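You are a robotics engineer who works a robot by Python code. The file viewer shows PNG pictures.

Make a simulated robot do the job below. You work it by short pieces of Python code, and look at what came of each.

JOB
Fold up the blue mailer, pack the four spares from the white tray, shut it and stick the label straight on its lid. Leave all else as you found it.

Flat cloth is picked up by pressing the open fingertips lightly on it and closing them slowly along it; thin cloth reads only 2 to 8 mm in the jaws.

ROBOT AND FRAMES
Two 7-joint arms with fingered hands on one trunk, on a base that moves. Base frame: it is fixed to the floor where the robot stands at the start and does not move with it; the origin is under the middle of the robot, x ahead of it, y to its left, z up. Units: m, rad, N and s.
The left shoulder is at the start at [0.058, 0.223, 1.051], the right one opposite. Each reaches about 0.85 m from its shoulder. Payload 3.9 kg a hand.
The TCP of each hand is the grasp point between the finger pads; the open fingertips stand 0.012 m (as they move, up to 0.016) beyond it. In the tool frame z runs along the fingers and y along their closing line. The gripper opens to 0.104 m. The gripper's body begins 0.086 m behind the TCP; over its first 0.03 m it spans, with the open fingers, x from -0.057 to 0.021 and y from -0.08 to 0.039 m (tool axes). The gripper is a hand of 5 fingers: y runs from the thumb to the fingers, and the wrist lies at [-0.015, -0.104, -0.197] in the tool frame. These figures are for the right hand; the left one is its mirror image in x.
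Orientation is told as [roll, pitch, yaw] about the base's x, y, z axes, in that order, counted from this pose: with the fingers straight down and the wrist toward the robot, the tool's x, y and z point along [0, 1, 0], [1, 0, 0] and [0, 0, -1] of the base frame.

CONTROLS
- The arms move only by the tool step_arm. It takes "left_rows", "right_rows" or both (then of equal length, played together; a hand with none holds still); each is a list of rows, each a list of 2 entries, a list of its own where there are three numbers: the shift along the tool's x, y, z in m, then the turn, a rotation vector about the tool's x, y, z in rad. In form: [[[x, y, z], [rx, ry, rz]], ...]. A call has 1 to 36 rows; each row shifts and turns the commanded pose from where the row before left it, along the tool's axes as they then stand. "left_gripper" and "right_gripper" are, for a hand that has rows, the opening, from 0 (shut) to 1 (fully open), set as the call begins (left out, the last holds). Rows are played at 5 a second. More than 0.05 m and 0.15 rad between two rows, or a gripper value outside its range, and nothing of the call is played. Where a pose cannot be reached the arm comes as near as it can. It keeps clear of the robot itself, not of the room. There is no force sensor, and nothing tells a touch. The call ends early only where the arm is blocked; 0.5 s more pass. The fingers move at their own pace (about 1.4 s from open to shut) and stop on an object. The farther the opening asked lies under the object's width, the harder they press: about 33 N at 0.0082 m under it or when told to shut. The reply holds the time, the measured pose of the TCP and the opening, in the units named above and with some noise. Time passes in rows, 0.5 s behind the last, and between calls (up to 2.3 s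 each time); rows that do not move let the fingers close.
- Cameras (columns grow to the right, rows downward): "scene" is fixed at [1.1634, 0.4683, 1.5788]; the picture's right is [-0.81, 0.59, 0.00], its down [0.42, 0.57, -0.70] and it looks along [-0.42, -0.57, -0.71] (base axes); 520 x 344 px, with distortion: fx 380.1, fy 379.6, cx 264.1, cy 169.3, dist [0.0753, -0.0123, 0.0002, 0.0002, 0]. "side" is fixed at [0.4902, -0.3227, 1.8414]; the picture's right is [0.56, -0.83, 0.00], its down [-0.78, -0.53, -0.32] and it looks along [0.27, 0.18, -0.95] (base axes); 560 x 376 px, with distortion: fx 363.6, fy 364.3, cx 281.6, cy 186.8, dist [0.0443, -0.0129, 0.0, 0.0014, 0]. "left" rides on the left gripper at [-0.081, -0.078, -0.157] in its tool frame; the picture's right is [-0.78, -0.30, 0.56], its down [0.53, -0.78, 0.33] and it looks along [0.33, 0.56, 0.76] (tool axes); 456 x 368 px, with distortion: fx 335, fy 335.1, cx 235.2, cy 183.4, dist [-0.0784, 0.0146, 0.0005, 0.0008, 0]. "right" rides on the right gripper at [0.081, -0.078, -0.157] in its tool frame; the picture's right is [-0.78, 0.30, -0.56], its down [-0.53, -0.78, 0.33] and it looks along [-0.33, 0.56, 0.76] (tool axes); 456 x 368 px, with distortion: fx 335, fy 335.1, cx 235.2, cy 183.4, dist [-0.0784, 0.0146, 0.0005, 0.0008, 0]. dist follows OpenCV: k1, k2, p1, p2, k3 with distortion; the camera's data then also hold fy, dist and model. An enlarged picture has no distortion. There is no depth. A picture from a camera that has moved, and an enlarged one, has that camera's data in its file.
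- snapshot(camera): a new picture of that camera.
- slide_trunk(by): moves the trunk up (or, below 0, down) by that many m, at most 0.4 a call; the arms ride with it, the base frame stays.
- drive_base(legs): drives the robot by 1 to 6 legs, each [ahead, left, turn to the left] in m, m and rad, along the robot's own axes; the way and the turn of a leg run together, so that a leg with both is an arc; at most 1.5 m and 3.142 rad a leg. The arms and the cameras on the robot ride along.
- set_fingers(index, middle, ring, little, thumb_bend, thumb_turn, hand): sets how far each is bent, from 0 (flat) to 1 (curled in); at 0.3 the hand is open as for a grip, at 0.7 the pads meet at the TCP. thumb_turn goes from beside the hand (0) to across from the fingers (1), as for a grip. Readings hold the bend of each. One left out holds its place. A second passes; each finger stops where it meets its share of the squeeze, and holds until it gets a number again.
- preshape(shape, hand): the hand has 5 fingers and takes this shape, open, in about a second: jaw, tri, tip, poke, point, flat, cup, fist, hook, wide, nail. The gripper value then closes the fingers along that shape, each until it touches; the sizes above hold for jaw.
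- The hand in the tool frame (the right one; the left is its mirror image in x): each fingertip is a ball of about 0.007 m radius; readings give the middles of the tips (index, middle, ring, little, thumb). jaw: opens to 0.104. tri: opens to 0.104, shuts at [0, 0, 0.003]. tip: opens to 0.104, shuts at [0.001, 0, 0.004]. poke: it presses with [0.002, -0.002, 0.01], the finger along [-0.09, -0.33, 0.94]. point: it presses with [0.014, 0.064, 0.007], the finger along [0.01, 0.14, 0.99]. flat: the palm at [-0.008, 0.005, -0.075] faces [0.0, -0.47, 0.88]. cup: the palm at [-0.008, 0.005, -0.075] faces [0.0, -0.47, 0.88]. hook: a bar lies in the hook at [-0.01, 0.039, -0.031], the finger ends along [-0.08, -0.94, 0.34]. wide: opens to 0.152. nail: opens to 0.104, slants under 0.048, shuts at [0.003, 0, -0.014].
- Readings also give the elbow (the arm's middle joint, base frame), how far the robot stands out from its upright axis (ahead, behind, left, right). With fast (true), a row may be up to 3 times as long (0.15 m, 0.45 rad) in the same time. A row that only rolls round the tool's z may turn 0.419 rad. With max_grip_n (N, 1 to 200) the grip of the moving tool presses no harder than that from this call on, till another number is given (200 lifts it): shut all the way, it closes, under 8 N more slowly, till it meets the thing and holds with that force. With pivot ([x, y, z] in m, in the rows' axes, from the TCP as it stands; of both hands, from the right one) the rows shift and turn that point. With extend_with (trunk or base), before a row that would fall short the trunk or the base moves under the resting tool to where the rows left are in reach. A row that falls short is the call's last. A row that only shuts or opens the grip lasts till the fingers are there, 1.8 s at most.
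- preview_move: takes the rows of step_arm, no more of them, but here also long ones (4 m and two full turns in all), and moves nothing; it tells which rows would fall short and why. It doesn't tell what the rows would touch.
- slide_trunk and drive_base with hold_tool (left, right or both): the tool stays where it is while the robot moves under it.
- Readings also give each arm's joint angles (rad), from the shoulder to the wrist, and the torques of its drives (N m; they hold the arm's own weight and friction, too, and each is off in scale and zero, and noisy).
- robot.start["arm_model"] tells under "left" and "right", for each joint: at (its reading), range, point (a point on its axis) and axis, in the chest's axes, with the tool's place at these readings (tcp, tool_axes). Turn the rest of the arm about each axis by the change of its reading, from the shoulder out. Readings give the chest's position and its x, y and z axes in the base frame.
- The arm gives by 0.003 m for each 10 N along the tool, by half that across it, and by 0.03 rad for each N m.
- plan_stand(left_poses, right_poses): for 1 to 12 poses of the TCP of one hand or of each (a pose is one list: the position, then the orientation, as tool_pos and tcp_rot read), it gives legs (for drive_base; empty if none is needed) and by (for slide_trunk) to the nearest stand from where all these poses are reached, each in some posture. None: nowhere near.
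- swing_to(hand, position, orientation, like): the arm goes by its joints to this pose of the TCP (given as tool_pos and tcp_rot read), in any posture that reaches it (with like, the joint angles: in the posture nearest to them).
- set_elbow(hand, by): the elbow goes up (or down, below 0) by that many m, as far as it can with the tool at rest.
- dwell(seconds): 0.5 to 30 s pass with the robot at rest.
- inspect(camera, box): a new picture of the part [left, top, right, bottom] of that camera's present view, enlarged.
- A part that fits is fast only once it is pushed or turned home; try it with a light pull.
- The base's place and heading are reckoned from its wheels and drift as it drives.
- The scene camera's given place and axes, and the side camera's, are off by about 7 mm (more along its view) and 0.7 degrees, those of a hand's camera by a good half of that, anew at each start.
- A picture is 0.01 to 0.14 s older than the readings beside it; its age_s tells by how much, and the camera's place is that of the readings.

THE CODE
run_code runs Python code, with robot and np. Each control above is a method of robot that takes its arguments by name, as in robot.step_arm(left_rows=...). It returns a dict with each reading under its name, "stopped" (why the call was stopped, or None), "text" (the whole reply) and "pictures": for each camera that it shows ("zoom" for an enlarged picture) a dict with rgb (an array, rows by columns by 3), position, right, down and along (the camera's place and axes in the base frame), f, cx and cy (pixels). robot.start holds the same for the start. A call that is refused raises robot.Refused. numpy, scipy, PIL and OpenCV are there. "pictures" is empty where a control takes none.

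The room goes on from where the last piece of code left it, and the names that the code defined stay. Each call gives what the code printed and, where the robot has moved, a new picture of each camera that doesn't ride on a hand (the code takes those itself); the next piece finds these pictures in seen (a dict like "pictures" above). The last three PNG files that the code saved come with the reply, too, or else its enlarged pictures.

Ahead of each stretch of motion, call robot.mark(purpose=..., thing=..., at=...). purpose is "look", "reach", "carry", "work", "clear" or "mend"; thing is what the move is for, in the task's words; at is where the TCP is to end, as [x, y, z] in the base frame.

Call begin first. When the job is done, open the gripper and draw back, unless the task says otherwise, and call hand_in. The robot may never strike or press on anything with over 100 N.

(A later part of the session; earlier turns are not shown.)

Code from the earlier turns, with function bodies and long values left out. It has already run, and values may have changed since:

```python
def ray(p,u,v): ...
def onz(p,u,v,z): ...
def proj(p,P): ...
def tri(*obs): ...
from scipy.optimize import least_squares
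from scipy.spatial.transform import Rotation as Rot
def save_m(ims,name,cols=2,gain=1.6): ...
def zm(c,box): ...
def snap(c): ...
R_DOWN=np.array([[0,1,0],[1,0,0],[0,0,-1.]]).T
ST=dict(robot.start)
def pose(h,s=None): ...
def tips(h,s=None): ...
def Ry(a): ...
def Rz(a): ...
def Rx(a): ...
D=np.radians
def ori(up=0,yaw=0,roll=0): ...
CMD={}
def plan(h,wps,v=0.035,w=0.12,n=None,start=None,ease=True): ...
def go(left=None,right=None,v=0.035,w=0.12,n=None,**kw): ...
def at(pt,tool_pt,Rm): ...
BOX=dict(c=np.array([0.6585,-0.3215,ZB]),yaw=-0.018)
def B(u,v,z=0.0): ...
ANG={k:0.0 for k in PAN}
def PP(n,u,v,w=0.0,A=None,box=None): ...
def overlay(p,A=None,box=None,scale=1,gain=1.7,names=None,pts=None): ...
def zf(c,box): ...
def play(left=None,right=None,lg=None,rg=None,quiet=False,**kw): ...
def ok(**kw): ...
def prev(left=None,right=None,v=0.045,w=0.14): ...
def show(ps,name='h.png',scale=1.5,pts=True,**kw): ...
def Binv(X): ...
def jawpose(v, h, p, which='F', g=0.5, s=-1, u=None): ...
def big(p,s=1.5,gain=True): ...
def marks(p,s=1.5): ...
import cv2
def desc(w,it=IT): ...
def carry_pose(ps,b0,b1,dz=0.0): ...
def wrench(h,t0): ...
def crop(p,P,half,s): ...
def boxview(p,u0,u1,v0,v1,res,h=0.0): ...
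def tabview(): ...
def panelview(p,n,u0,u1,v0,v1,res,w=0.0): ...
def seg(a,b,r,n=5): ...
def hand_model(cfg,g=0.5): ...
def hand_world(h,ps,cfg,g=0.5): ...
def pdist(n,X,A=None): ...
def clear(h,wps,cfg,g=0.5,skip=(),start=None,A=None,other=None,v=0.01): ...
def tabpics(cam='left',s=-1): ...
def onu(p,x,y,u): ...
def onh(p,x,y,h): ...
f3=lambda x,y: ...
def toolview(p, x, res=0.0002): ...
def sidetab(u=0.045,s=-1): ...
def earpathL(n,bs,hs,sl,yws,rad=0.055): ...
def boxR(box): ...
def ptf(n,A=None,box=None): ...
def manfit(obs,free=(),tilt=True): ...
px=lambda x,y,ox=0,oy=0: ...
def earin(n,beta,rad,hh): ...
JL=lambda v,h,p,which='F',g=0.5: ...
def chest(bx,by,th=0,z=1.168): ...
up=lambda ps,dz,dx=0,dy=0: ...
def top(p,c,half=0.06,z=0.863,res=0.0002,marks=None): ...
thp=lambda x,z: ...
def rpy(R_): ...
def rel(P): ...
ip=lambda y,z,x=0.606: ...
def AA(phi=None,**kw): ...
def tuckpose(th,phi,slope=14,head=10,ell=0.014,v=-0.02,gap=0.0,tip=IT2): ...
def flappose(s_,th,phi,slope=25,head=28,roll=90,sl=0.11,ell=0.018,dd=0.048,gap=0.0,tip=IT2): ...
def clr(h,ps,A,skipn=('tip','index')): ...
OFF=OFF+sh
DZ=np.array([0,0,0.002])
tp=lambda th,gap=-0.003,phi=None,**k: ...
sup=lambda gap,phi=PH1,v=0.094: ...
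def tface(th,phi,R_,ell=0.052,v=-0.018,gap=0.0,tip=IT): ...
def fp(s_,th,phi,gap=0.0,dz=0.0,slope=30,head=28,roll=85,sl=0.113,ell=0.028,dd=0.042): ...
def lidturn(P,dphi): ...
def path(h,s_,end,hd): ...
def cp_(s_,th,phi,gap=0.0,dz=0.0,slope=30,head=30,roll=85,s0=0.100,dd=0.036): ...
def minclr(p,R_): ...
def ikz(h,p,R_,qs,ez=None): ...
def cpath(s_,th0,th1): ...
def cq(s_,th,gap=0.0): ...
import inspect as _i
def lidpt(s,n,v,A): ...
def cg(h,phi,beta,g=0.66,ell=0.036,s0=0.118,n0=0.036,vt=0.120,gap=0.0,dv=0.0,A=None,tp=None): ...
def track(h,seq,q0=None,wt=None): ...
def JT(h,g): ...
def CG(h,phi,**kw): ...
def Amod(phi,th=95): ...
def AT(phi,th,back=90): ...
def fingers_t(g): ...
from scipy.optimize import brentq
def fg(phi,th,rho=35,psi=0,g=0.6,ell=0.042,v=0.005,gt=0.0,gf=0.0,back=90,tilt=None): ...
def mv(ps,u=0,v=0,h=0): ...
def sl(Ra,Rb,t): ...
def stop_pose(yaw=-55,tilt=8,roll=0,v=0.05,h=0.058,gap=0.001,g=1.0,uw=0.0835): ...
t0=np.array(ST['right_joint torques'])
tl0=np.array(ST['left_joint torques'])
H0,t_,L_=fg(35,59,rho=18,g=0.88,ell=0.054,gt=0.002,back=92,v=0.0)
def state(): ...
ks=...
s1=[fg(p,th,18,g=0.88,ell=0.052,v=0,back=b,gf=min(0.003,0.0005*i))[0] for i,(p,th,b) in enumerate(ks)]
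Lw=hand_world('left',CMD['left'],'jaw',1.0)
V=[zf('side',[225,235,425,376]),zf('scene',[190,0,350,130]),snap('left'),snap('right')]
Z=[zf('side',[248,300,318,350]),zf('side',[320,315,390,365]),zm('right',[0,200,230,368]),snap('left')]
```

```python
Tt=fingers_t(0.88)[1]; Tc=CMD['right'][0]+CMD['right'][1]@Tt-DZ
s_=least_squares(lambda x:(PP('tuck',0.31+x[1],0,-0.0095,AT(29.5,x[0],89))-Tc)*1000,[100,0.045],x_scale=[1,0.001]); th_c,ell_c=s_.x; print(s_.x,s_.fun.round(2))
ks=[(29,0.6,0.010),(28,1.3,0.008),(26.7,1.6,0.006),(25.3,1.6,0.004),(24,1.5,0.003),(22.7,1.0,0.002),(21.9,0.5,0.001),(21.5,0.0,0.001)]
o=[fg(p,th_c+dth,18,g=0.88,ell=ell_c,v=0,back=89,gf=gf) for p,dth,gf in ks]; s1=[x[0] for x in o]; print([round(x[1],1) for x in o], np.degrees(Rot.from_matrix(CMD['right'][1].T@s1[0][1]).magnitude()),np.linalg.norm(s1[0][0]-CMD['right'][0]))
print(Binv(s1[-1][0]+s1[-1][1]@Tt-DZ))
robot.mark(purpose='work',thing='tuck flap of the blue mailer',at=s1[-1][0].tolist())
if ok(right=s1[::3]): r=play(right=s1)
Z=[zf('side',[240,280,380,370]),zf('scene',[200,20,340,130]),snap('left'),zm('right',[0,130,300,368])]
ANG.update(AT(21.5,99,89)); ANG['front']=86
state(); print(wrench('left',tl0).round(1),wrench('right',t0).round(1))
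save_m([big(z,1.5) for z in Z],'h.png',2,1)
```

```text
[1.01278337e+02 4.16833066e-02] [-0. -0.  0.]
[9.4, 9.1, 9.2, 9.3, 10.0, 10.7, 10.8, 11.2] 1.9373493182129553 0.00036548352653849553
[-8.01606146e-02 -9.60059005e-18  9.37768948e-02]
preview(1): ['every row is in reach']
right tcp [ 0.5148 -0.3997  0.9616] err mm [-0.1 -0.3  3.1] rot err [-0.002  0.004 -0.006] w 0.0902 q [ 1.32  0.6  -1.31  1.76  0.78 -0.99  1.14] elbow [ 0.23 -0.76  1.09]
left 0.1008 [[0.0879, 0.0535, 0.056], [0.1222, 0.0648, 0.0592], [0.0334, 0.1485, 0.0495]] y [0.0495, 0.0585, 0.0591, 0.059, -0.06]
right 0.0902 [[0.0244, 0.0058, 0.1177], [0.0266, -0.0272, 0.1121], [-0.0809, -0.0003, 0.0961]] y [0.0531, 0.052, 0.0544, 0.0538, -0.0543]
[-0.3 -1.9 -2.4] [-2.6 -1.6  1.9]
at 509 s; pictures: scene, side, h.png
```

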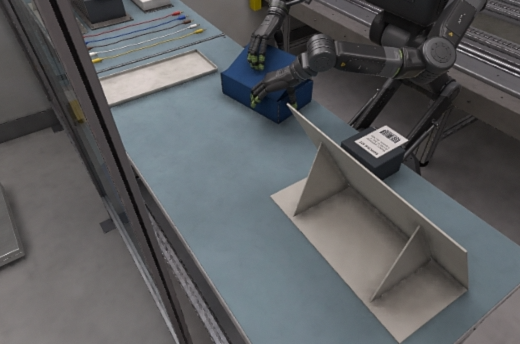

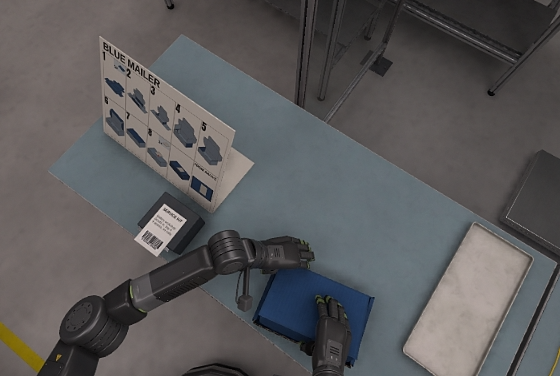

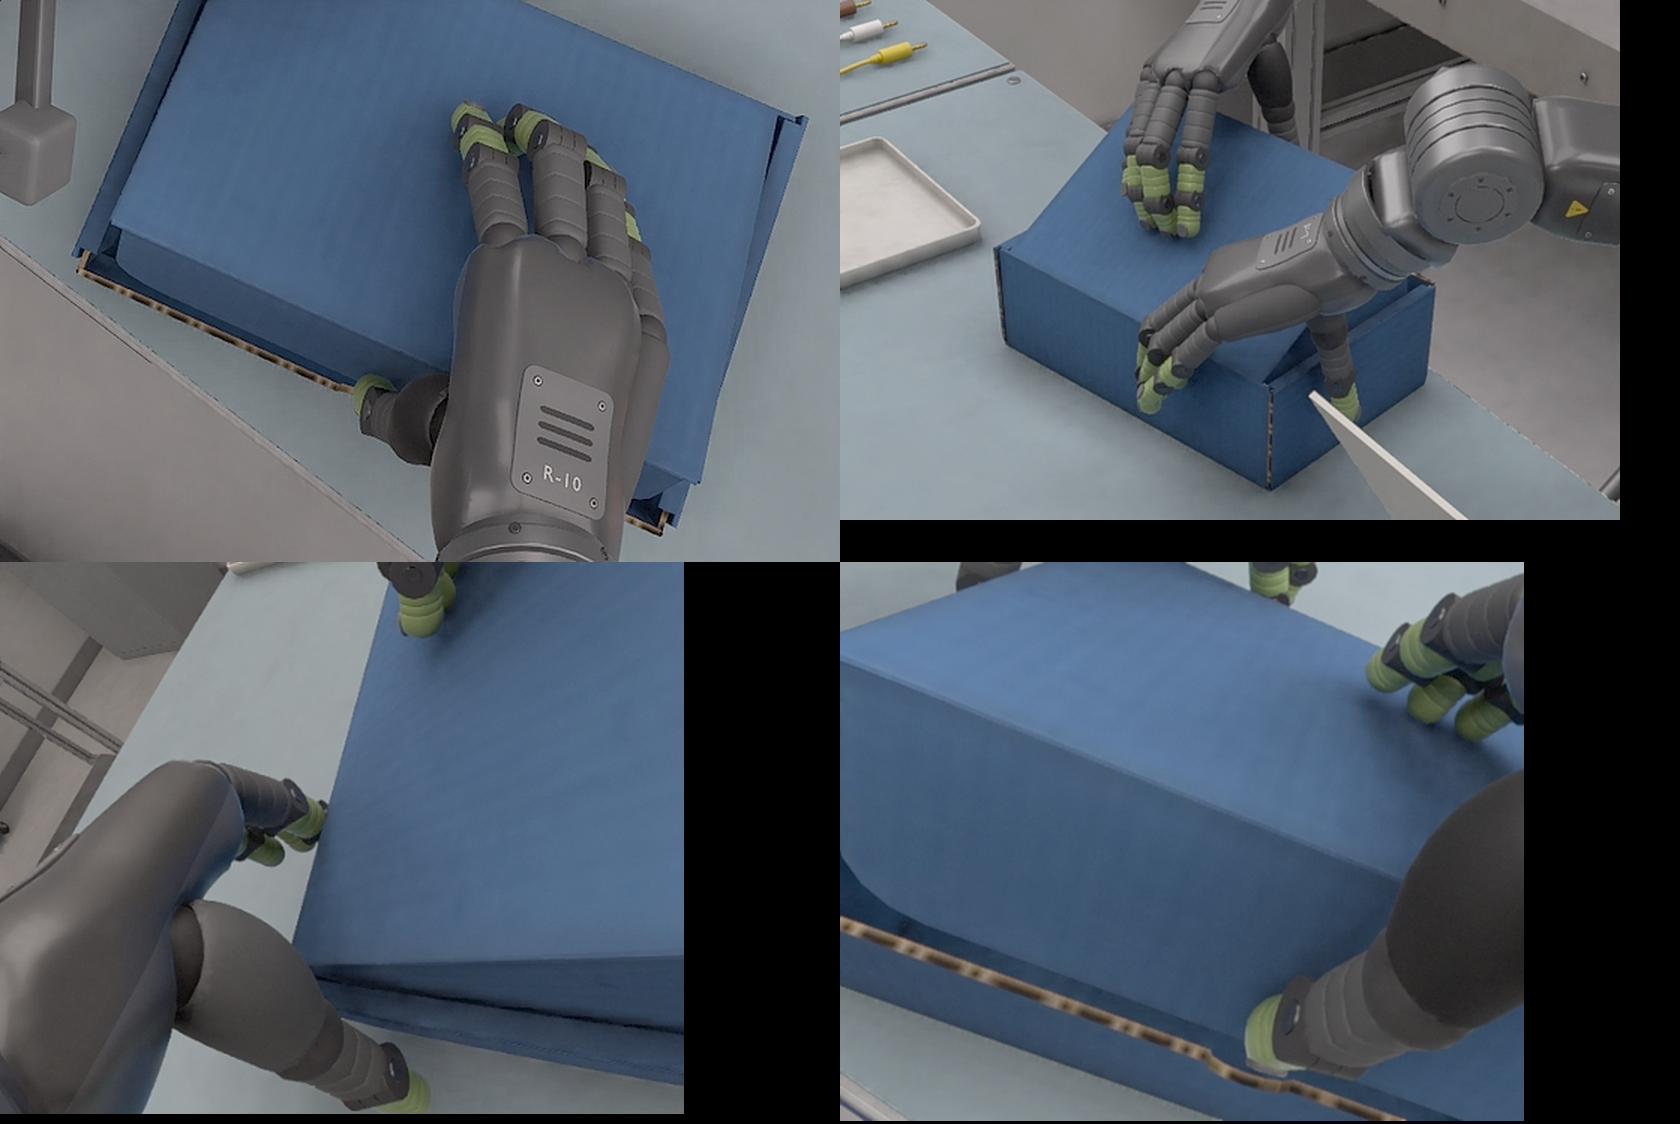

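```python
Ft=np.array([-0.027,0.0544,0.0002]); Tt=np.array([0,-0.0543,0.003])
c=CMD['right']; F0=Binv(c[0]+c[1]@Ft-DZ); T0=Binv(c[0]+c[1]@Tt-DZ); print(F0,T0)
def Rt(t): return Rz(BOX['yaw'])@Ry(-D(t))@Rx(D(18))@R_DOWN
def ft(Fu,Fh,Th):
    f=lambda t:Binv(B(Fu,F0[1],Fh)+Rt(t)@(Tt-Ft))[2]-Th
    t=brentq(f,-30,40); return at(B(Fu,F0[1],Fh)+DZ,Ft,Rt(t)),t
s1=[]
r_=0.0615
for a,Th in[(31.5,0.0935),(29,0.093),(26.5,0.0925),(24,0.0925),(21.5,0.094),(19,0.096),(16.5,0.098),(14.5,0.099),(13,0.100),(12.3,0.100)]:
    ps,t=ft(0.0785-r_*np.cos(D(a)),0.0755+r_*np.sin(D(a)),Th); s1.append(ps)
    print(a,round(t,1),Binv(ps[0]+ps[1]@Ft-DZ).round(4),Binv(ps[0]+ps[1]@Tt-DZ).round(4))
robot.mark(purpose='work',thing='lid of the blue mailer',at=s1[-1][0].tolist())
if ok(right=s1[::3]): r=play(right=s1)
Z=[zf('side',[240,260,380,370]),zf('scene',[200,20,340,130]),snap('left'),snap('right')]
ANG.update(AT(4,91,89)); ANG['front']=86
state(); print(wrench('left',tl0).round(1),wrench('right',t0).round(1))
save_m([big(z,1.5) for z in Z],'h.png',2,1)
```

```text
[ 0.02691528 -0.02654377  0.10925796] [-8.08079631e-02 -2.04272256e-18  9.36482871e-02]
31.5 10.5 [ 0.0261 -0.0265  0.1076] [-0.0819 -0.      0.0935]
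29 9.5 [ 0.0247 -0.0265  0.1053] [-0.0834 -0.      0.093 ]
26.5 8.5 [ 0.0235 -0.0265  0.1029] [-0.0849 -0.      0.0925]
24 7.2 [ 0.0223 -0.0265  0.1005] [-0.0862 -0.      0.0925]
21.5 5.1 [ 0.0213 -0.0265  0.098 ] [-0.0875 -0.      0.094 ]
19 2.7 [ 0.0204 -0.0265  0.0955] [-0.0885  0.      0.096 ]
16.5 0.3 [ 0.0195 -0.0265  0.093 ] [-0.0892 -0.      0.098 ]
14.5 -1.3 [ 0.019  -0.0265  0.0909] [-0.0896 -0.      0.099 ]
13 -2.6 [ 0.0186 -0.0265  0.0893] [-0.0897 -0.      0.1   ]
12.3 -3.0 [ 0.0184 -0.0265  0.0886] [-0.0898  0.      0.1   ]
preview(2): ['every row is in reach']
right tcp [ 0.5084 -0.4018  0.9585] err mm [ 0.7 -1.1  7. ] rot err [ 0.    -0.031 -0.008] w 0.0927 q [ 1.38  0.54 -1.3   1.62  1.05 -1.12  1.02] elbow [ 0.25 -0.73  1.1 ]
left 0.1013 [[0.0873, 0.0525, 0.0555], [0.1208, 0.065, 0.0586], [0.0319, 0.1487, 0.0491]] y [0.051, 0.0585, 0.0591, 0.059, -0.06]
right 0.0927 [[0.0128, 0.0044, 0.1036], [0.0207, -0.0293, 0.0979], [-0.0823, -0.0001, 0.1035]] y [0.0478, 0.0541, 0.0561, 0.0482, -0.0473]
[ 0.4 -3.7 -2.1] [-1.2  1.2 -8.2]
at 512 s; pictures: scene, side, h.png
```

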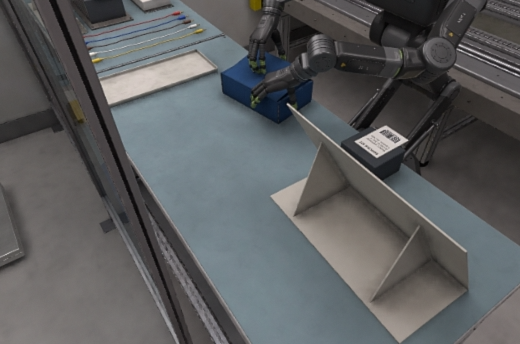

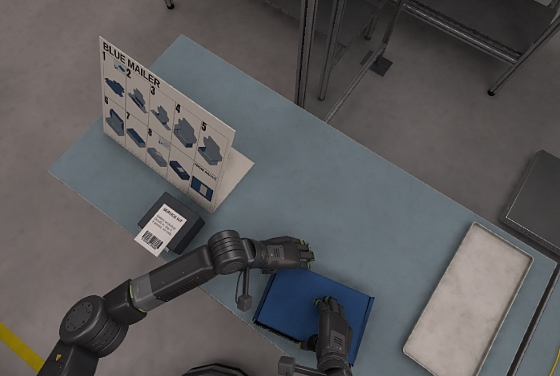

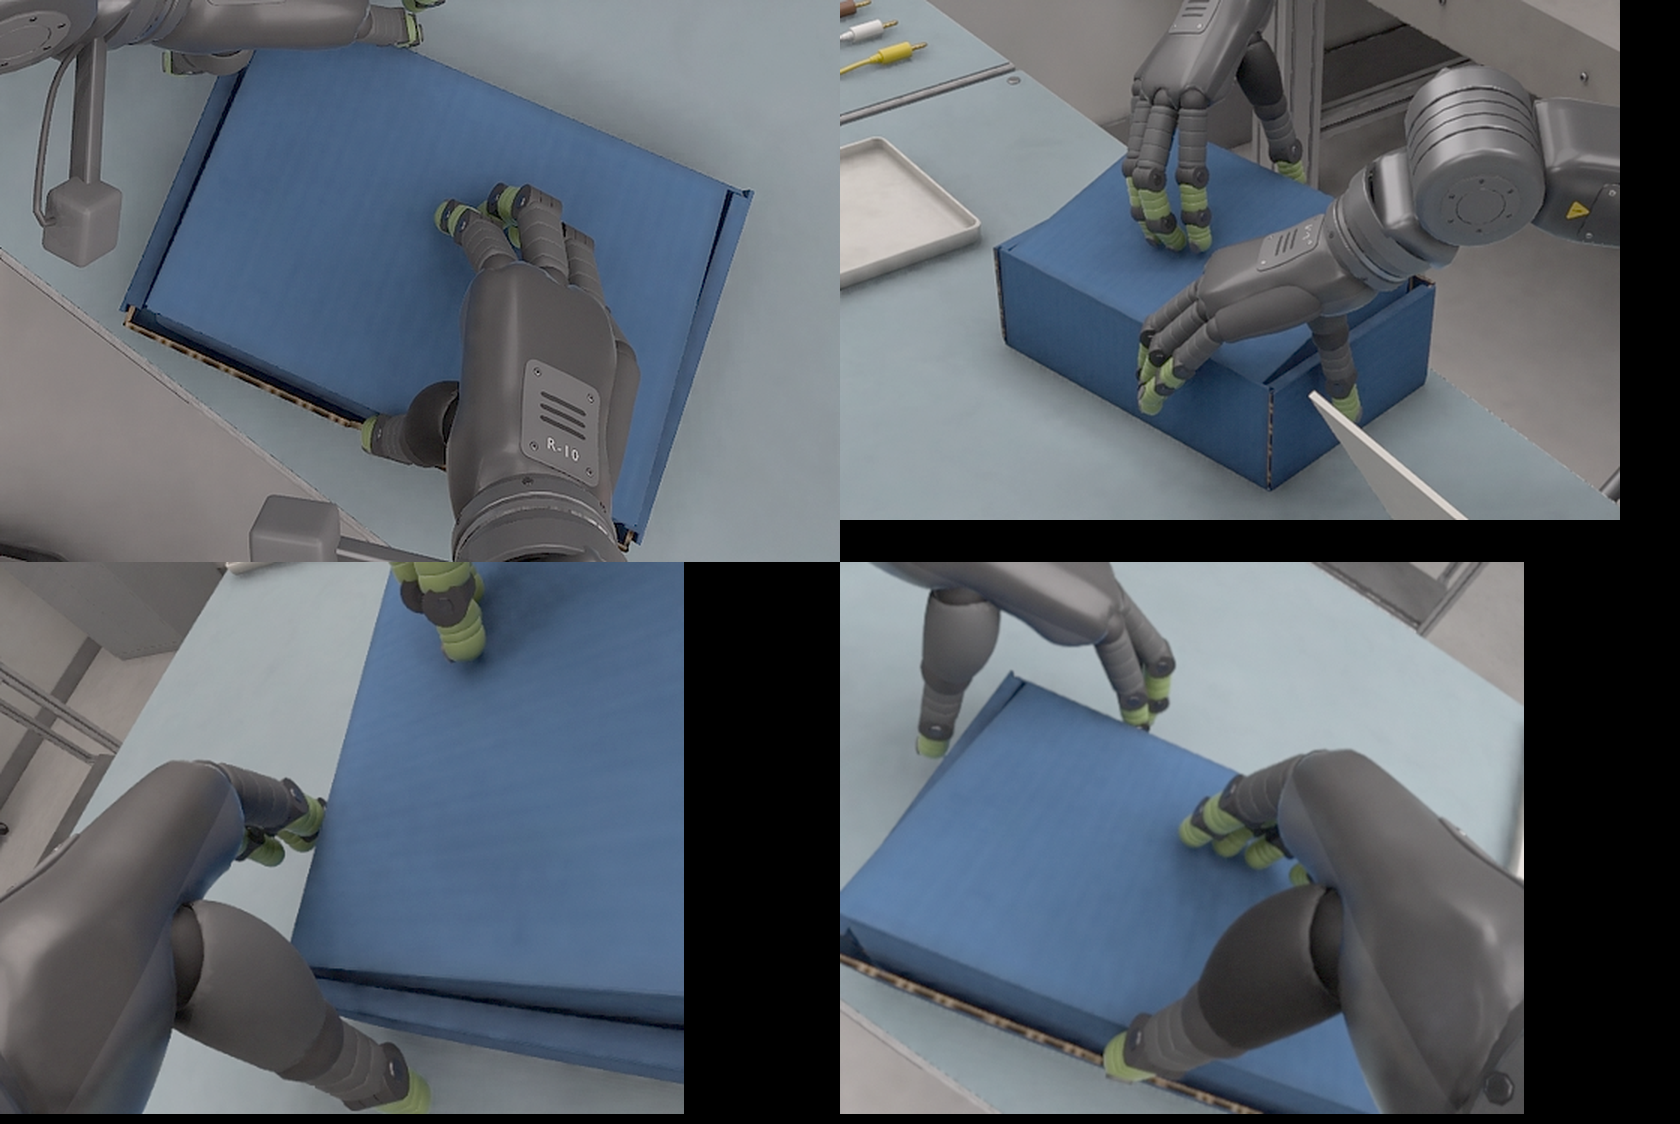

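```python
def fpose(Fu,Fh,t,rho=12,v=-0.02): return at(B(Fu,v,Fh)+DZ,Ft,Rz(BOX['yaw'])@Ry(-D(t))@Rx(D(rho))@R_DOWN)
s1=[fpose(0.017,0.096,-2.5,17.5,-0.026),fpose(0.013,0.105,-1.5,17,-0.026),fpose(0.0,0.112,0,16,-0.025),fpose(-0.018,0.117,2,15,-0.024),fpose(-0.036,0.120,4,14,-0.023),fpose(-0.047,0.119,6,13,-0.022),fpose(-0.051,0.114,7,12),
    fpose(-0.052,0.108,7),fpose(-0.053,0.102,7),fpose(-0.0535,0.096,7),fpose(-0.054,0.091,7),fpose(-0.054,0.087,7),fpose(-0.054,0.085,7)]
robot.mark(purpose='work',thing='lid of the blue mailer',at=s1[-1][0].tolist())
if ok(right=s1[::3]): r=play(right=s1)
Z=[zf('side',[240,260,380,370]),zf('scene',[200,20,340,130]),snap('left'),snap('right')]
ANG.update(AT(0,90,90)); ANG['front']=86
state(); print(wrench('left',tl0).round(1),wrench('right',t0).round(1))
save_m([big(z,1.5) for z in Z],'h.png',2,1)
```

```text
preview(5): ['every row is in reach']
right tcp [ 0.4331 -0.4066  0.9381] err mm [-1.2 -0.6  2.5] rot err [-0.004  0.001 -0.004] w 0.0904 q [ 1.32  0.65 -1.39  2.03  0.7  -1.21  1.31] elbow [ 0.22 -0.77  1.09]
left 0.1015 [[0.0886, 0.0491, 0.0561], [0.1201, 0.0646, 0.0581], [0.0315, 0.1486, 0.0486]] y [0.0548, 0.0585, 0.0591, 0.059, -0.06]
right 0.0904 [[-0.0573, 0.0126, 0.0903], [-0.0557, -0.02, 0.0865], [-0.1618, 0.0069, 0.0776]] y [0.0527, 0.0525, 0.0539, 0.0525, -0.0526]
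[ 2.7 -2.  -0.9] [-1.8  0.4 -2.6]
at 515 s; pictures: scene, side, h.png
```

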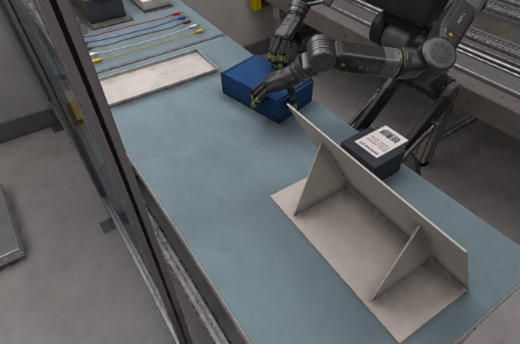

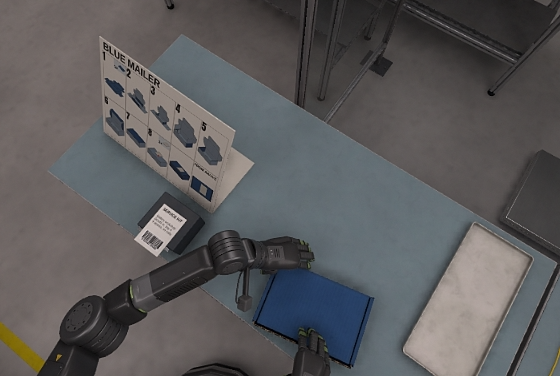

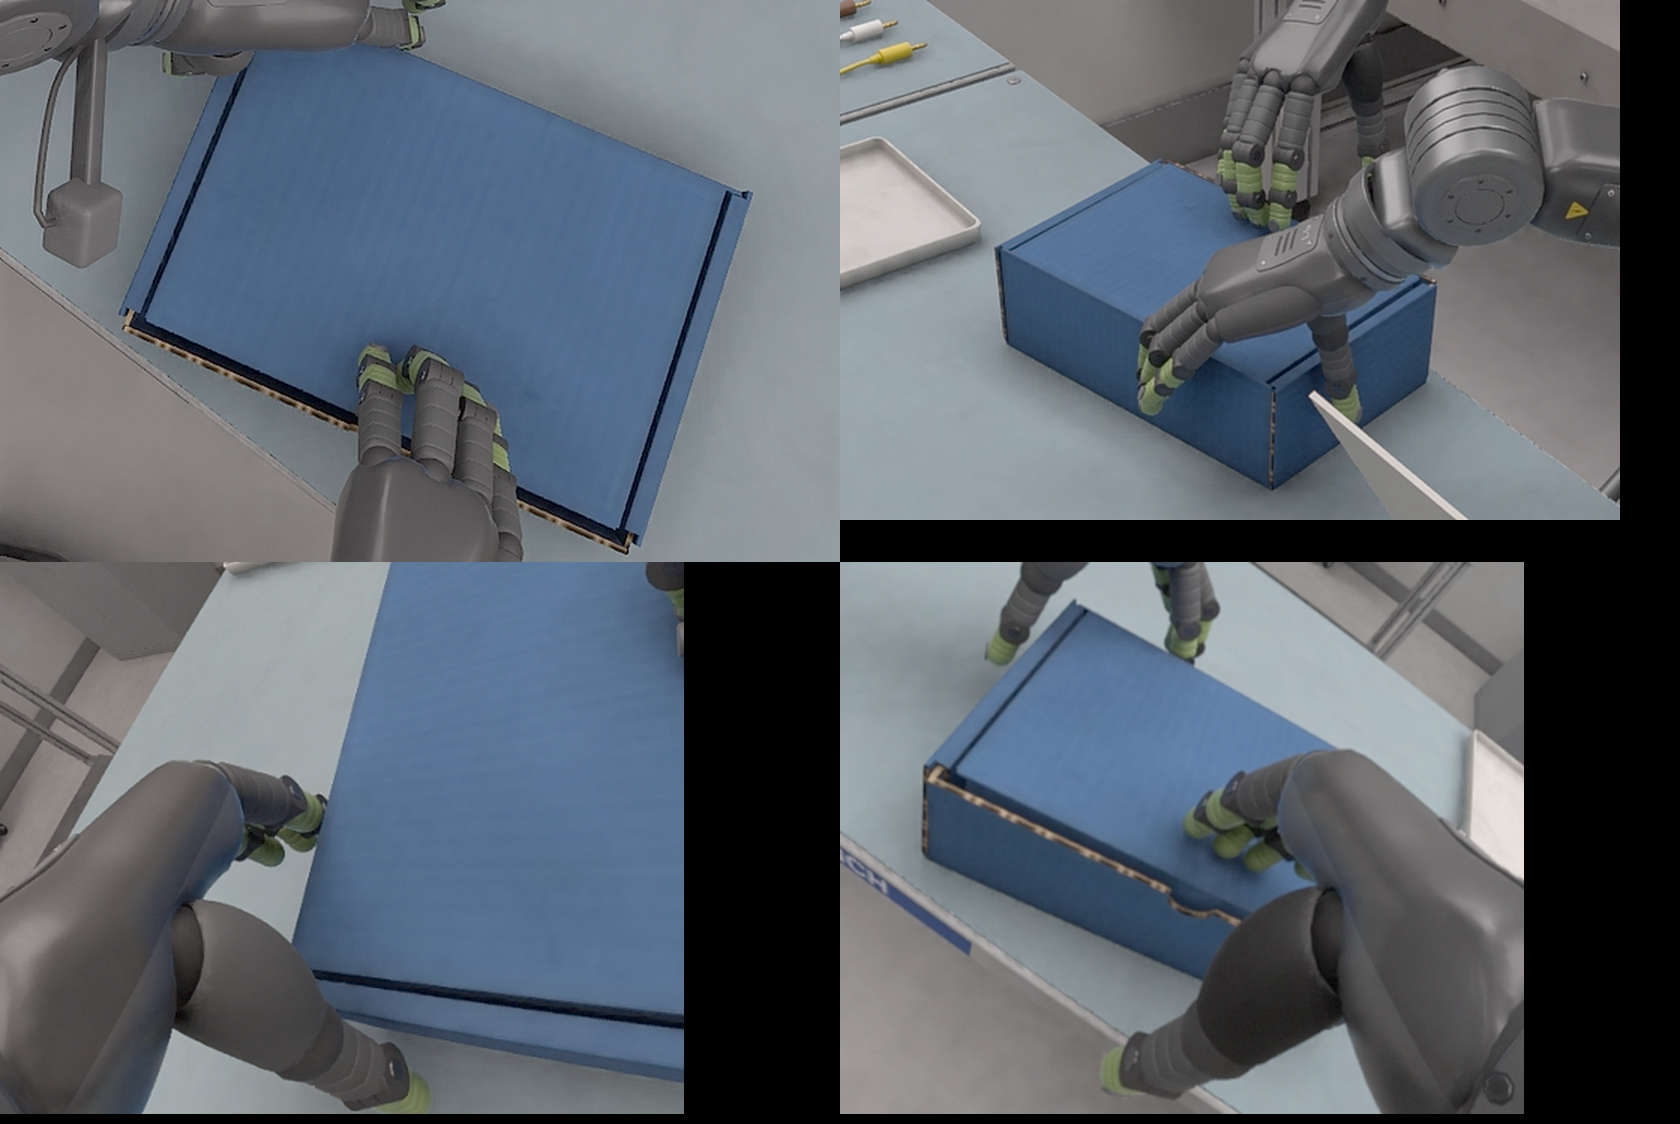

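```python
Z=[zf('side',[120,180,220,265]),zf('scene',[330,110,425,190]),zf('side',[160,150,220,205]),zf('side',[130,125,190,180])]
LZ=Z[:2]
save_m([big(z,1.6) for z in Z],'h.png',2,1); print([z['rgb'].shape for z in Z])
```

```text
[(375, 560, 3), (347, 520, 3), (375, 560, 3), (375, 560, 3)]
at 515 s; pictures: h.png
```

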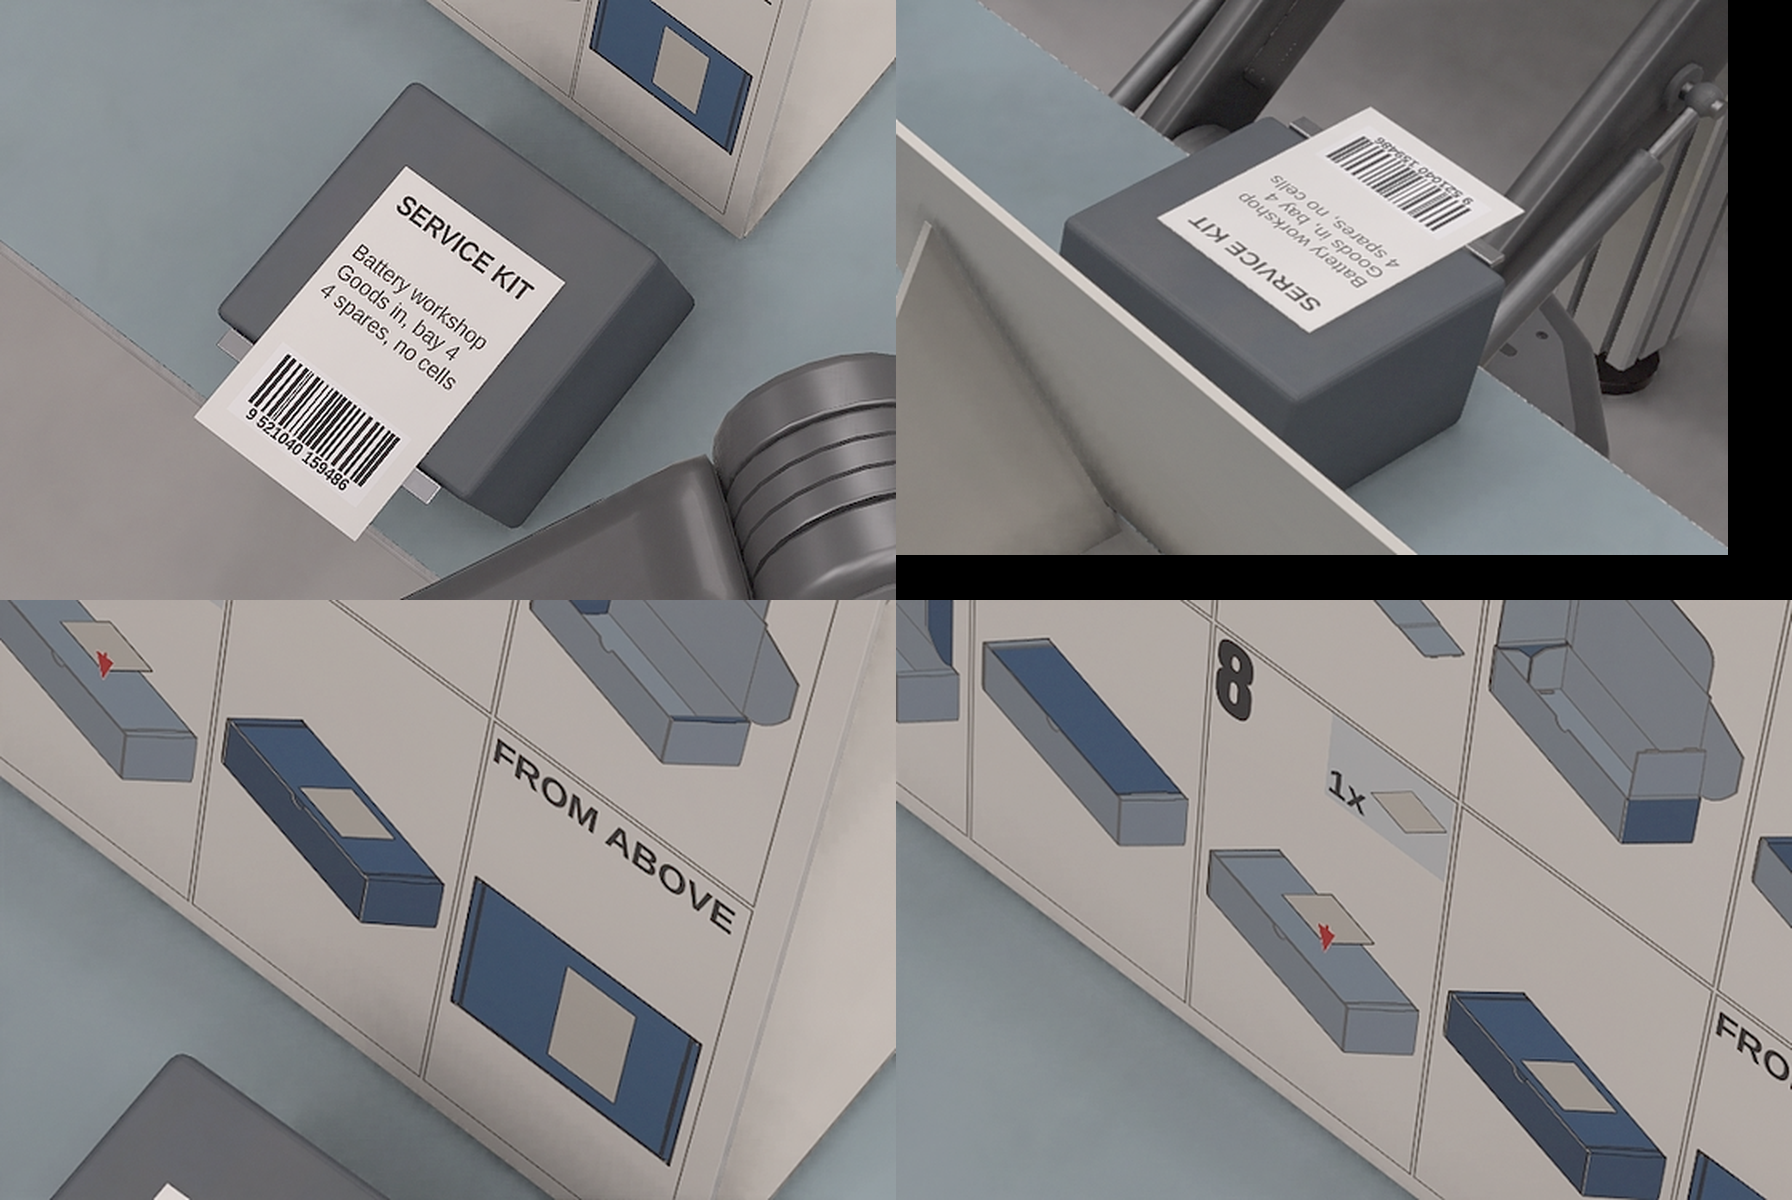

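```python
Hh=cv2.getPerspectiveTransform(np.float32([[477,877],[701,1044],[669,1165],[451,1001]]),np.float32([[0.0805,0.127],[0.0805,-0.127],[-0.0805,-0.127],[-0.0805,0.127]]))
lc=cv2.perspectiveTransform(np.float32([[[569,966],[635,1016],[617,1103],[549,1053]]]),Hh)[0]; print(lc.round(4),lc.mean(0))
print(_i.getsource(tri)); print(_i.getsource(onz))
from scipy.ndimage import map_coordinates
def quad(p,init,thr=None):
    g=p['rgb'].astype(float).mean(2); init=np.array(init,float); Ls=[]
    for a,b in zip(init,np.roll(init,-1,0)):
        t=(b-a)/np.linalg.norm(b-a); n=np.array([t[1],-t[0]]); P=[]
        for f in np.linspace(0.08,0.92,25):
            c=a+f*(b-a); s=np.arange(-4,4.01,0.25); pr=map_coordinates(g,[c[1]+s*n[1],c[0]+s*n[0]],order=1); gr=np.abs(np.diff(pr))**2
            P.append(c+n*((gr*(s[:-1]+.125)).sum()/gr.sum()))
        P=np.array(P); vx,vy,x0,y0=cv2.fitLine(P.astype(np.float32),cv2.DIST_HUBER,0.3,0.01,0.01).ravel(); Ls.append(np.cross([x0,y0,1],[x0+vx,y0+vy,1]))
    out=[np.cross(Ls[i-1],Ls[i]) for i in range(4)]; return np.array([o[:2]/o[2] for o in out])
qs=quad(LZ[0],np.array([[406,166],[565,282],[356,541],[194,417]])/1.6-0.2); qc=quad(LZ[1],(np.array([[1308,332],[1158,217],[1370,107],[1524,212]])-[896,0])/1.6-0.2)
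print(qs.round(1),qc.round(1))
def tri2(obs):
    A_=np.zeros((3,3)); b_=np.zeros(3)
    for p,px in obs:
        d=ray(p,px); d=np.array(d).ravel(); d/=np.linalg.norm(d); M=np.eye(3)-np.outer(d,d); A_+=M; b_+=M@p['position']
    X=np.linalg.solve(A_,b_); return X,[float(np.linalg.norm(proj(p,X[None])[0]-px)*np.linalg.norm(X-p['position'])/p['f']*1000) for p,px in obs]
LC=[]
for a,b in zip(qs,qc):
    X,e=tri2([(LZ[0],a),(LZ[1],b)]); LC.append(X); print(X.round(4),np.round(e,1))
LC=np.array(LC); print([np.linalg.norm(LC[i]-LC[i-1]).round(4) for i in range(4)],np.degrees(np.arctan2(*((LC[0]+LC[1]-LC[2]-LC[3])[[1,0]]))))
```

```text
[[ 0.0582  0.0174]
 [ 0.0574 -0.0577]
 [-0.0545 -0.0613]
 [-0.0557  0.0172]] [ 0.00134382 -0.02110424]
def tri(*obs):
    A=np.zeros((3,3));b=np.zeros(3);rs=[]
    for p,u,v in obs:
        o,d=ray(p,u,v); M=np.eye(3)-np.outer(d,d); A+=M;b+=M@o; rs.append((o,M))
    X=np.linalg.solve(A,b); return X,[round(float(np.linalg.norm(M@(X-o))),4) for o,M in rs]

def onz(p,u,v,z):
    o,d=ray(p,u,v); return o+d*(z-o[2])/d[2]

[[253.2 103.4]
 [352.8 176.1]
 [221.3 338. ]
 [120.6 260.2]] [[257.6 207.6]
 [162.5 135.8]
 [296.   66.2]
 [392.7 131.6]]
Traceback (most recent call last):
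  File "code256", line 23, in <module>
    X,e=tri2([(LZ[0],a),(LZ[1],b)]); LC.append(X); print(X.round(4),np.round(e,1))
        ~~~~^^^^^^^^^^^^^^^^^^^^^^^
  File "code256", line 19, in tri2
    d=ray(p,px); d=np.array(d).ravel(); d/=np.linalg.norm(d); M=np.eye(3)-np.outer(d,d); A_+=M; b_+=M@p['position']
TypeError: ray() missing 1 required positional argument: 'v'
at 515 s; pictures: none, as the robot has not moved
```

```python
LC=[]
for a,b in zip(qs,qc):
    X,e=tri((LZ[0],*a),(LZ[1],*b)); LC.append(X); print(X.round(4),e)
LC=np.array(LC); print([np.linalg.norm(LC[i]-LC[i-1]).round(4) for i in range(4)],np.degrees(np.arctan2(*((LC[0]+LC[1]-LC[2]-LC[3])[[1,0]]))))
zl=LC[:,2].mean()
for p,q in((LZ[0],qs),(LZ[1],qc)):
    Q=np.array([onz(p,*x,zl) for x in q]); print(Q.round(4).tolist(),np.degrees(np.arctan2(*((Q[0]+Q[1]-Q[2]-Q[3])[[1,0]]))).round(2))
# peel plate and dispenser
for nm,px in(('plate L',(217,346)),('plate L in',(229,331)),('plate R',(429,503)),('plate R in',(440,488)),('top FL',(221,313)),('top FR',(468,497)),('top BR',(652,258)),('top BL',(416,84))):
    print(nm,onz(LZ[0],px[0]/1.6,px[1]/1.6,zl-0.001).round(4))
print(OFF,DZ)
save_m([top(LZ[0],LC.mean(0)[:2],half=0.09,z=zl,res=0.00025),top(LZ[1],LC.mean(0)[:2],half=0.09,z=zl,res=0.00025)],'h.png',2,1)
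```

```text
[0.5409 0.068  0.9224] [0.0002, 0.0002]
[ 0.5395 -0.0083  0.9226] [0.0002, 0.0002]
[ 0.4251 -0.0061  0.9226] [0.0002, 0.0002]
[0.4266 0.0703 0.9225] [0.0001, 0.0001]
[np.float64(0.1143), np.float64(0.0764), np.float64(0.1144), np.float64(0.0764)] -1.1348277213987084
[[0.5407, 0.0682, 0.9225], [0.5394, -0.0081, 0.9225], [0.425, -0.0059, 0.9225], [0.4265, 0.0704, 0.9225]] -1.11
[[0.5412, 0.068, 0.9225], [0.5397, -0.0085, 0.9225], [0.4252, -0.0062, 0.9225], [0.4268, 0.0703, 0.9225]] -1.15
plate L [0.4506 0.0808 0.9215]
plate L in [0.4572 0.0809 0.9215]
plate R [ 0.4499 -0.0188  0.9215]
plate R in [ 0.4562 -0.0186  0.9215]
top FL [0.4606 0.0877 0.9215]
top FR [ 0.4593 -0.0288  0.9215]
top BR [ 0.5643 -0.0286  0.9215]
top BL [0.5674 0.0858 0.9215]
[-0.0042 -0.01    0.0008] [0.    0.    0.002]
at 515 s; pictures: h.png
```

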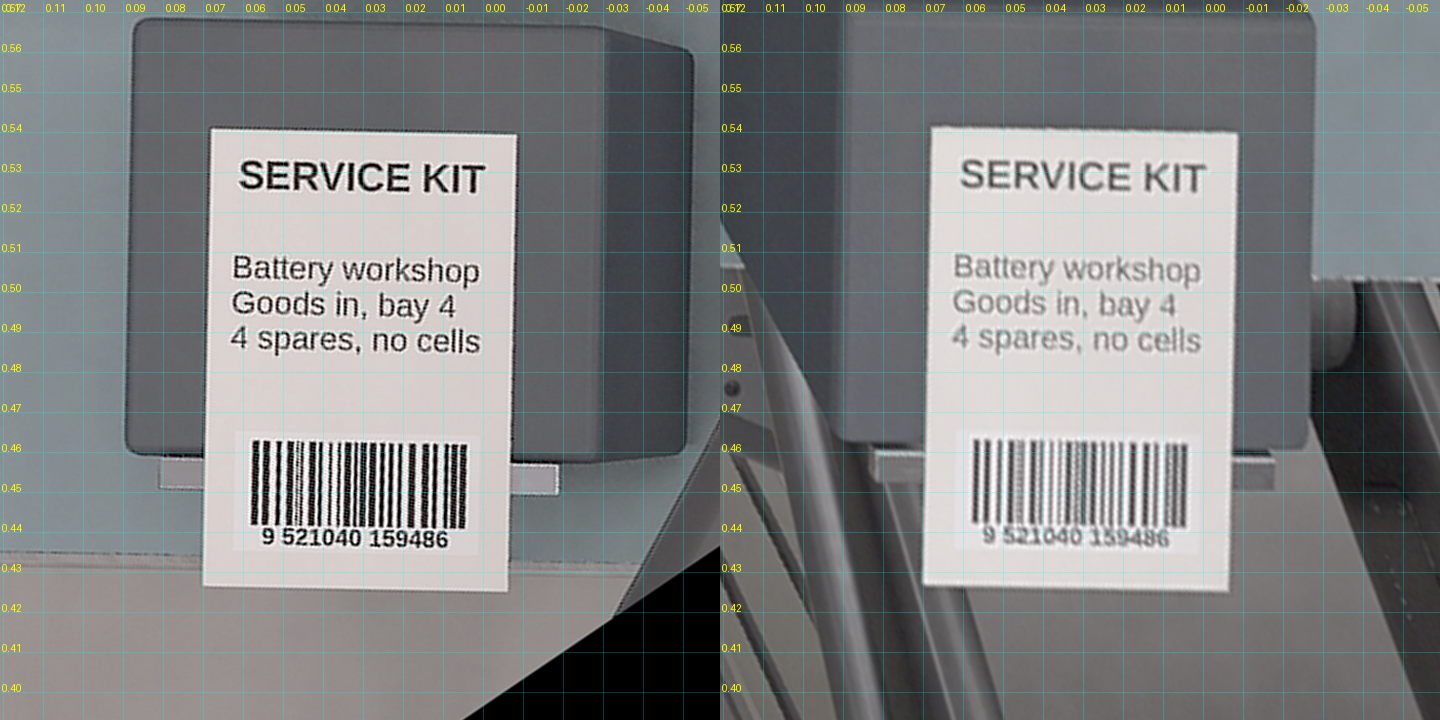

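```python
LY=D(-1.13); LF=0.5*(LC[2]+LC[3]); la=np.array([np.cos(LY),np.sin(LY),0]); lb=np.array([-la[1],la[0],0])
def lpick(off=0,pitch=0,depth=0.011,back=0.0,dz=0.0):
    Rm=Rz(LY+D(off))@ori(90-pitch,0); p,_=at(LF+la*depth+DZ+[0,0,dz],[0,0,0.003],Rm); return (p-Rm[:,2]*back,Rm)
def lplace(off=0,pitch=0,tilt=35,depth=0.011):
    Rl=Rz(BOX['yaw'])@Ry(D(tilt)); far=B(0.058,-0.02,0.078); pin=far-Rl@[0.1143-depth,0,0]
    return at(pin+DZ,[0,0,0.003],Rl@Rz(D(off))@ori(90-pitch,0))
cL=CMD['left']
for off in(0,-15,-30):
    P1=lpick(off,5,back=0.06); P2=lpick(off,5); P3=lplace(off,5)
    m1=mv(cL,0.012,0.01,0.05); m2=(np.array([0.50,-0.17,1.02]),sl(cL[1],P1[1],0.45)); m3=(np.array([0.385,-0.01,0.965]),sl(cL[1],P1[1],0.9))
    wp=[m1,m2,m3,P1,P2,up(P2,0.06,-0.04),(np.array([0.42,-0.2,1.03]),sl(P2[1],P3[1],0.5)),up(P3,0.03),P3]
    T=track('left',plan('left',wp,0.03,0.12)); print(off); print(T[::4].round(2))
    print(prev(left=wp)['text'][:150])
```

```text
0
[[ 1.21  0.37 -0.93  1.1   1.26 -1.1  -0.29  0.27 -0.03  1.05]
 [ 1.13  0.65 -0.86  1.56  1.12 -0.96  0.    0.22  0.05  1.05]
 [ 0.71  1.09 -0.72  2.12  0.37 -0.54  0.76  0.09  0.15  1.04]
 [-0.15  1.33 -0.35  2.22 -1.25 -0.69  2.2  -0.02  0.18  1.08]
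 [-0.32  1.21 -0.44  1.89 -1.79 -1.21  2.67 -0.05  0.17  1.04]
 [-0.22  1.15 -0.4   1.85 -1.78 -1.12  2.67 -0.04  0.16  1.02]
 [-0.19  1.14 -0.37  2.26 -1.35 -0.98  2.09 -0.03  0.16  1.02]
 [ 0.14  0.68 -0.6   2.38 -1.02 -0.98  1.33  0.02  0.06  0.9 ]
 [ 0.38  0.25 -0.8   2.2  -0.96 -1.17  0.96  0.1  -0.07  0.86]
 [ 0.59 -0.09 -0.87  1.81 -0.97 -1.28  0.93  0.15 -0.18  0.89]]
preview(29): ['left hand would fall short: row 27, 28 (row 27: the arm would meet the other arm; short by 0.004 m and 0.0 rad; the last pose is in reach with the trunk moved by 0.05 m; with extend_with the robot looks for a place from which the rows are in reach)']
left hand would fall short: row 27, 28 (row 27: the arm would meet the other arm; short by 0.004 m and 0.0 rad; the last pose is in reach with the tru
-15
[[ 1.21  0.37 -0.93  1.1   1.26 -1.1  -0.29  0.27 -0.03  1.05]
 [ 1.12  0.67 -0.84  1.55  1.2  -0.93 -0.07  0.22  0.05  1.05]
 [ 0.66  1.15 -0.69  2.06  0.64 -0.32  0.55  0.08  0.16  1.05]
 [-0.31  0.79  0.21  2.11 -0.4   0.17  1.2  -0.08  0.1   0.94]
 [-0.31  0.46  0.43  1.73 -0.23  0.77  0.92 -0.1   0.02  0.88]
 [-0.2   0.45  0.38  1.7  -0.22  0.72  0.9  -0.07  0.02  0.87]
 [-0.29  0.47  0.29  2.16 -0.32  0.19  0.98 -0.1   0.02  0.88]
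 [-0.12  0.4  -0.1   2.35 -0.44 -0.31  0.85 -0.05 -0.01  0.86]
 [ 0.14  0.12 -0.45  2.27 -0.59 -0.68  0.69  0.03 -0.1   0.84]
 [ 0.36 -0.18 -0.59  1.94 -0.78 -0.84  0.71  0.09 -0.21  0.86]]
preview(29): ['every row is in reach']
every row is in reach
left fingertips at the last pose, as now bent (base frame): [[0.555, -0.419, 1.031], [0.559, -0.402, 1.031], [0.556, -0.384, 1.0
-30
[[ 1.21  0.37 -0.93  1.1   1.26 -1.1  -0.29  0.27 -0.03  1.05]
 [ 1.12  0.66 -0.83  1.51  1.3  -0.93 -0.16  0.22  0.05  1.05]
 [ 0.72  1.17 -0.74  1.96  1.46 -0.24 -0.2   0.08  0.16  1.06]
 [-0.26  0.9   0.19  1.99  2.77 -0.41 -1.81 -0.06  0.13  0.96]
 [-0.25  0.67  0.33  1.58  2.97 -0.96 -2.09 -0.08  0.08  0.92]
 [-0.07  0.63  0.24  1.43  2.98 -1.01 -2.13 -0.03  0.06  0.9 ]
 [-0.28  0.67  0.32  1.93  2.98 -0.54 -2.03 -0.08  0.08  0.92]
 [-0.16  0.63  0.03  2.22  2.87 -0.04 -2.06 -0.06  0.06  0.9 ]
 [ 0.13  0.46 -0.37  2.27  2.81  0.44 -2.19  0.02  0.01  0.87]
 [ 0.38  0.15 -0.59  2.06  2.71  0.68 -2.28  0.1  -0.1   0.86]
 [ 0.45 -0.02 -0.64  1.83  2.6   0.74 -2.21  0.12 -0.15  0.87]]
preview(29): ['every row is in reach']
every row is in reach
left fingertips at the last pose, as now bent (base frame): [[0.554, -0.42, 1.032], [0.561, -0.404, 1.03], [0.563, -0.387, 1.027
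at 515 s; pictures: scene, side
```

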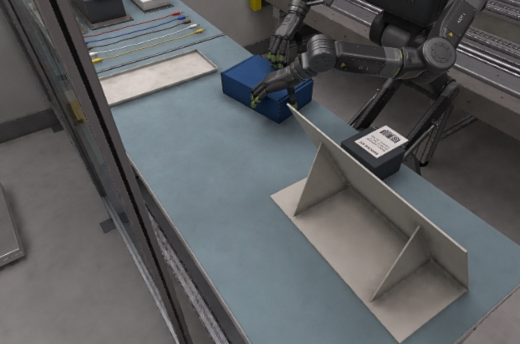

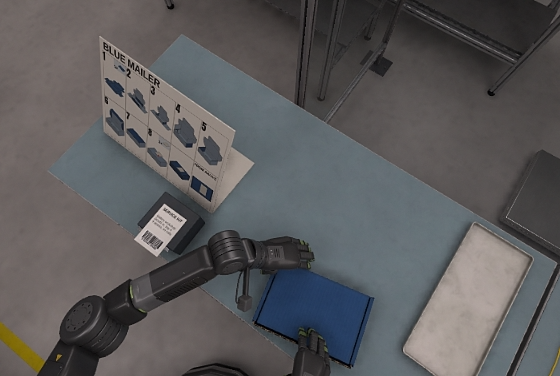

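```python
def boxd(X,lo,hi): return np.linalg.norm(np.maximum(np.maximum(np.array(lo)-X,X-np.array(hi)),0),axis=1)
def envc(h,seq,g):
    o={}
    for i,ps in enumerate(seq):
        X,rr,Nn=hand_world(h,ps,'jaw',g)
        for nm,lo,hi in(('disp',[0.449,-0.032,0.84],[0.57,0.092,0.9225]),('label',[0.425,-0.009,0.922],[0.541,0.071,0.923]),('bench',[0.418,-1.2,0.79],[1.1,0.6,0.8475])):
            d=boxd(X,lo,hi)-rr; j=d.argmin()
            if d[j]<o.get(nm,(9,))[0]: o[nm]=(round(float(d[j]),3),str(Nn[j]),i)
    return o
P1=lpick(0,5,back=0.05)
m1=mv(cL,0.014,0.008,0.045); m2=(np.array([0.50,-0.16,1.02]),sl(cL[1],P1[1],0.42)); m3=(np.array([0.385,-0.02,0.975]),sl(cL[1],P1[1],0.88))
WL=[m1,m2,m3,P1]; seqL=plan('left',WL,0.032,0.12); print(len(seqL),envc('left',seqL,1.0),clear('left',WL[1:],'jaw',g=1.0,start=m1),clear('left',WL[:1],'jaw',g=1.0))
cR=CMD['right']; seqR=[up(cR,-0.0015),up(cR,-0.003),up(cR,-0.003),up(cR,0.0),up(cR,0.006),up(cR,0.014),up(cR,0.022),up(cR,0.026)]
robot.mark(purpose='reach',thing='label',at=P1[0].tolist())
if ok(left=WL): r=play(left=seqL,right=seqR)
V=[zf('side',[240,260,380,370]),zf('scene',[200,20,340,130]),snap('left'),snap('right')]
state(); save_m([big(z,1.5) for z in V],'h.png',2,1)
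```

```text
18 {'disp': (0.058, 'thumb', 17), 'label': (0.043, 'thumb', 14), 'bench': (0.034, 'thumb', 17)} {} {'back': ('0.0056', 'fing', '0'), 'lid': ('0.0078', 'fing', '0')}
preview(15): ['every row is in reach']
left tcp [0.3847 0.0312 0.9277] err mm [ 0.6 -1.7 -1.5] rot err [-0.001  0.004 -0.004] w 0.103 q [-0.31  0.32  0.35  1.8   0.03  0.62  0.44] elbow [-0.12 -0.02  0.87]
right tcp [ 0.4347 -0.4069  0.9629] err mm [ 0.4 -0.9  1.3] rot err [-0.004  0.001 -0.004] w 0.0913 q [ 1.36  0.65 -1.36  2.03  0.77 -1.25  1.29] elbow [ 0.23 -0.77  1.1 ]
left 0.103 [[-0.0763, 0.4386, 0.1326], [-0.0719, 0.4726, 0.135], [-0.0869, 0.4464, 0.0163]] y [0.0568, 0.0585, 0.0591, 0.059, -0.06]
right 0.0913 [[-0.0558, 0.0121, 0.1151], [-0.0542, -0.0205, 0.1113], [-0.1603, 0.0063, 0.1024]] y [0.0527, 0.0529, 0.0539, 0.0525, -0.0526]
at 520 s; pictures: scene, side, h.png
```

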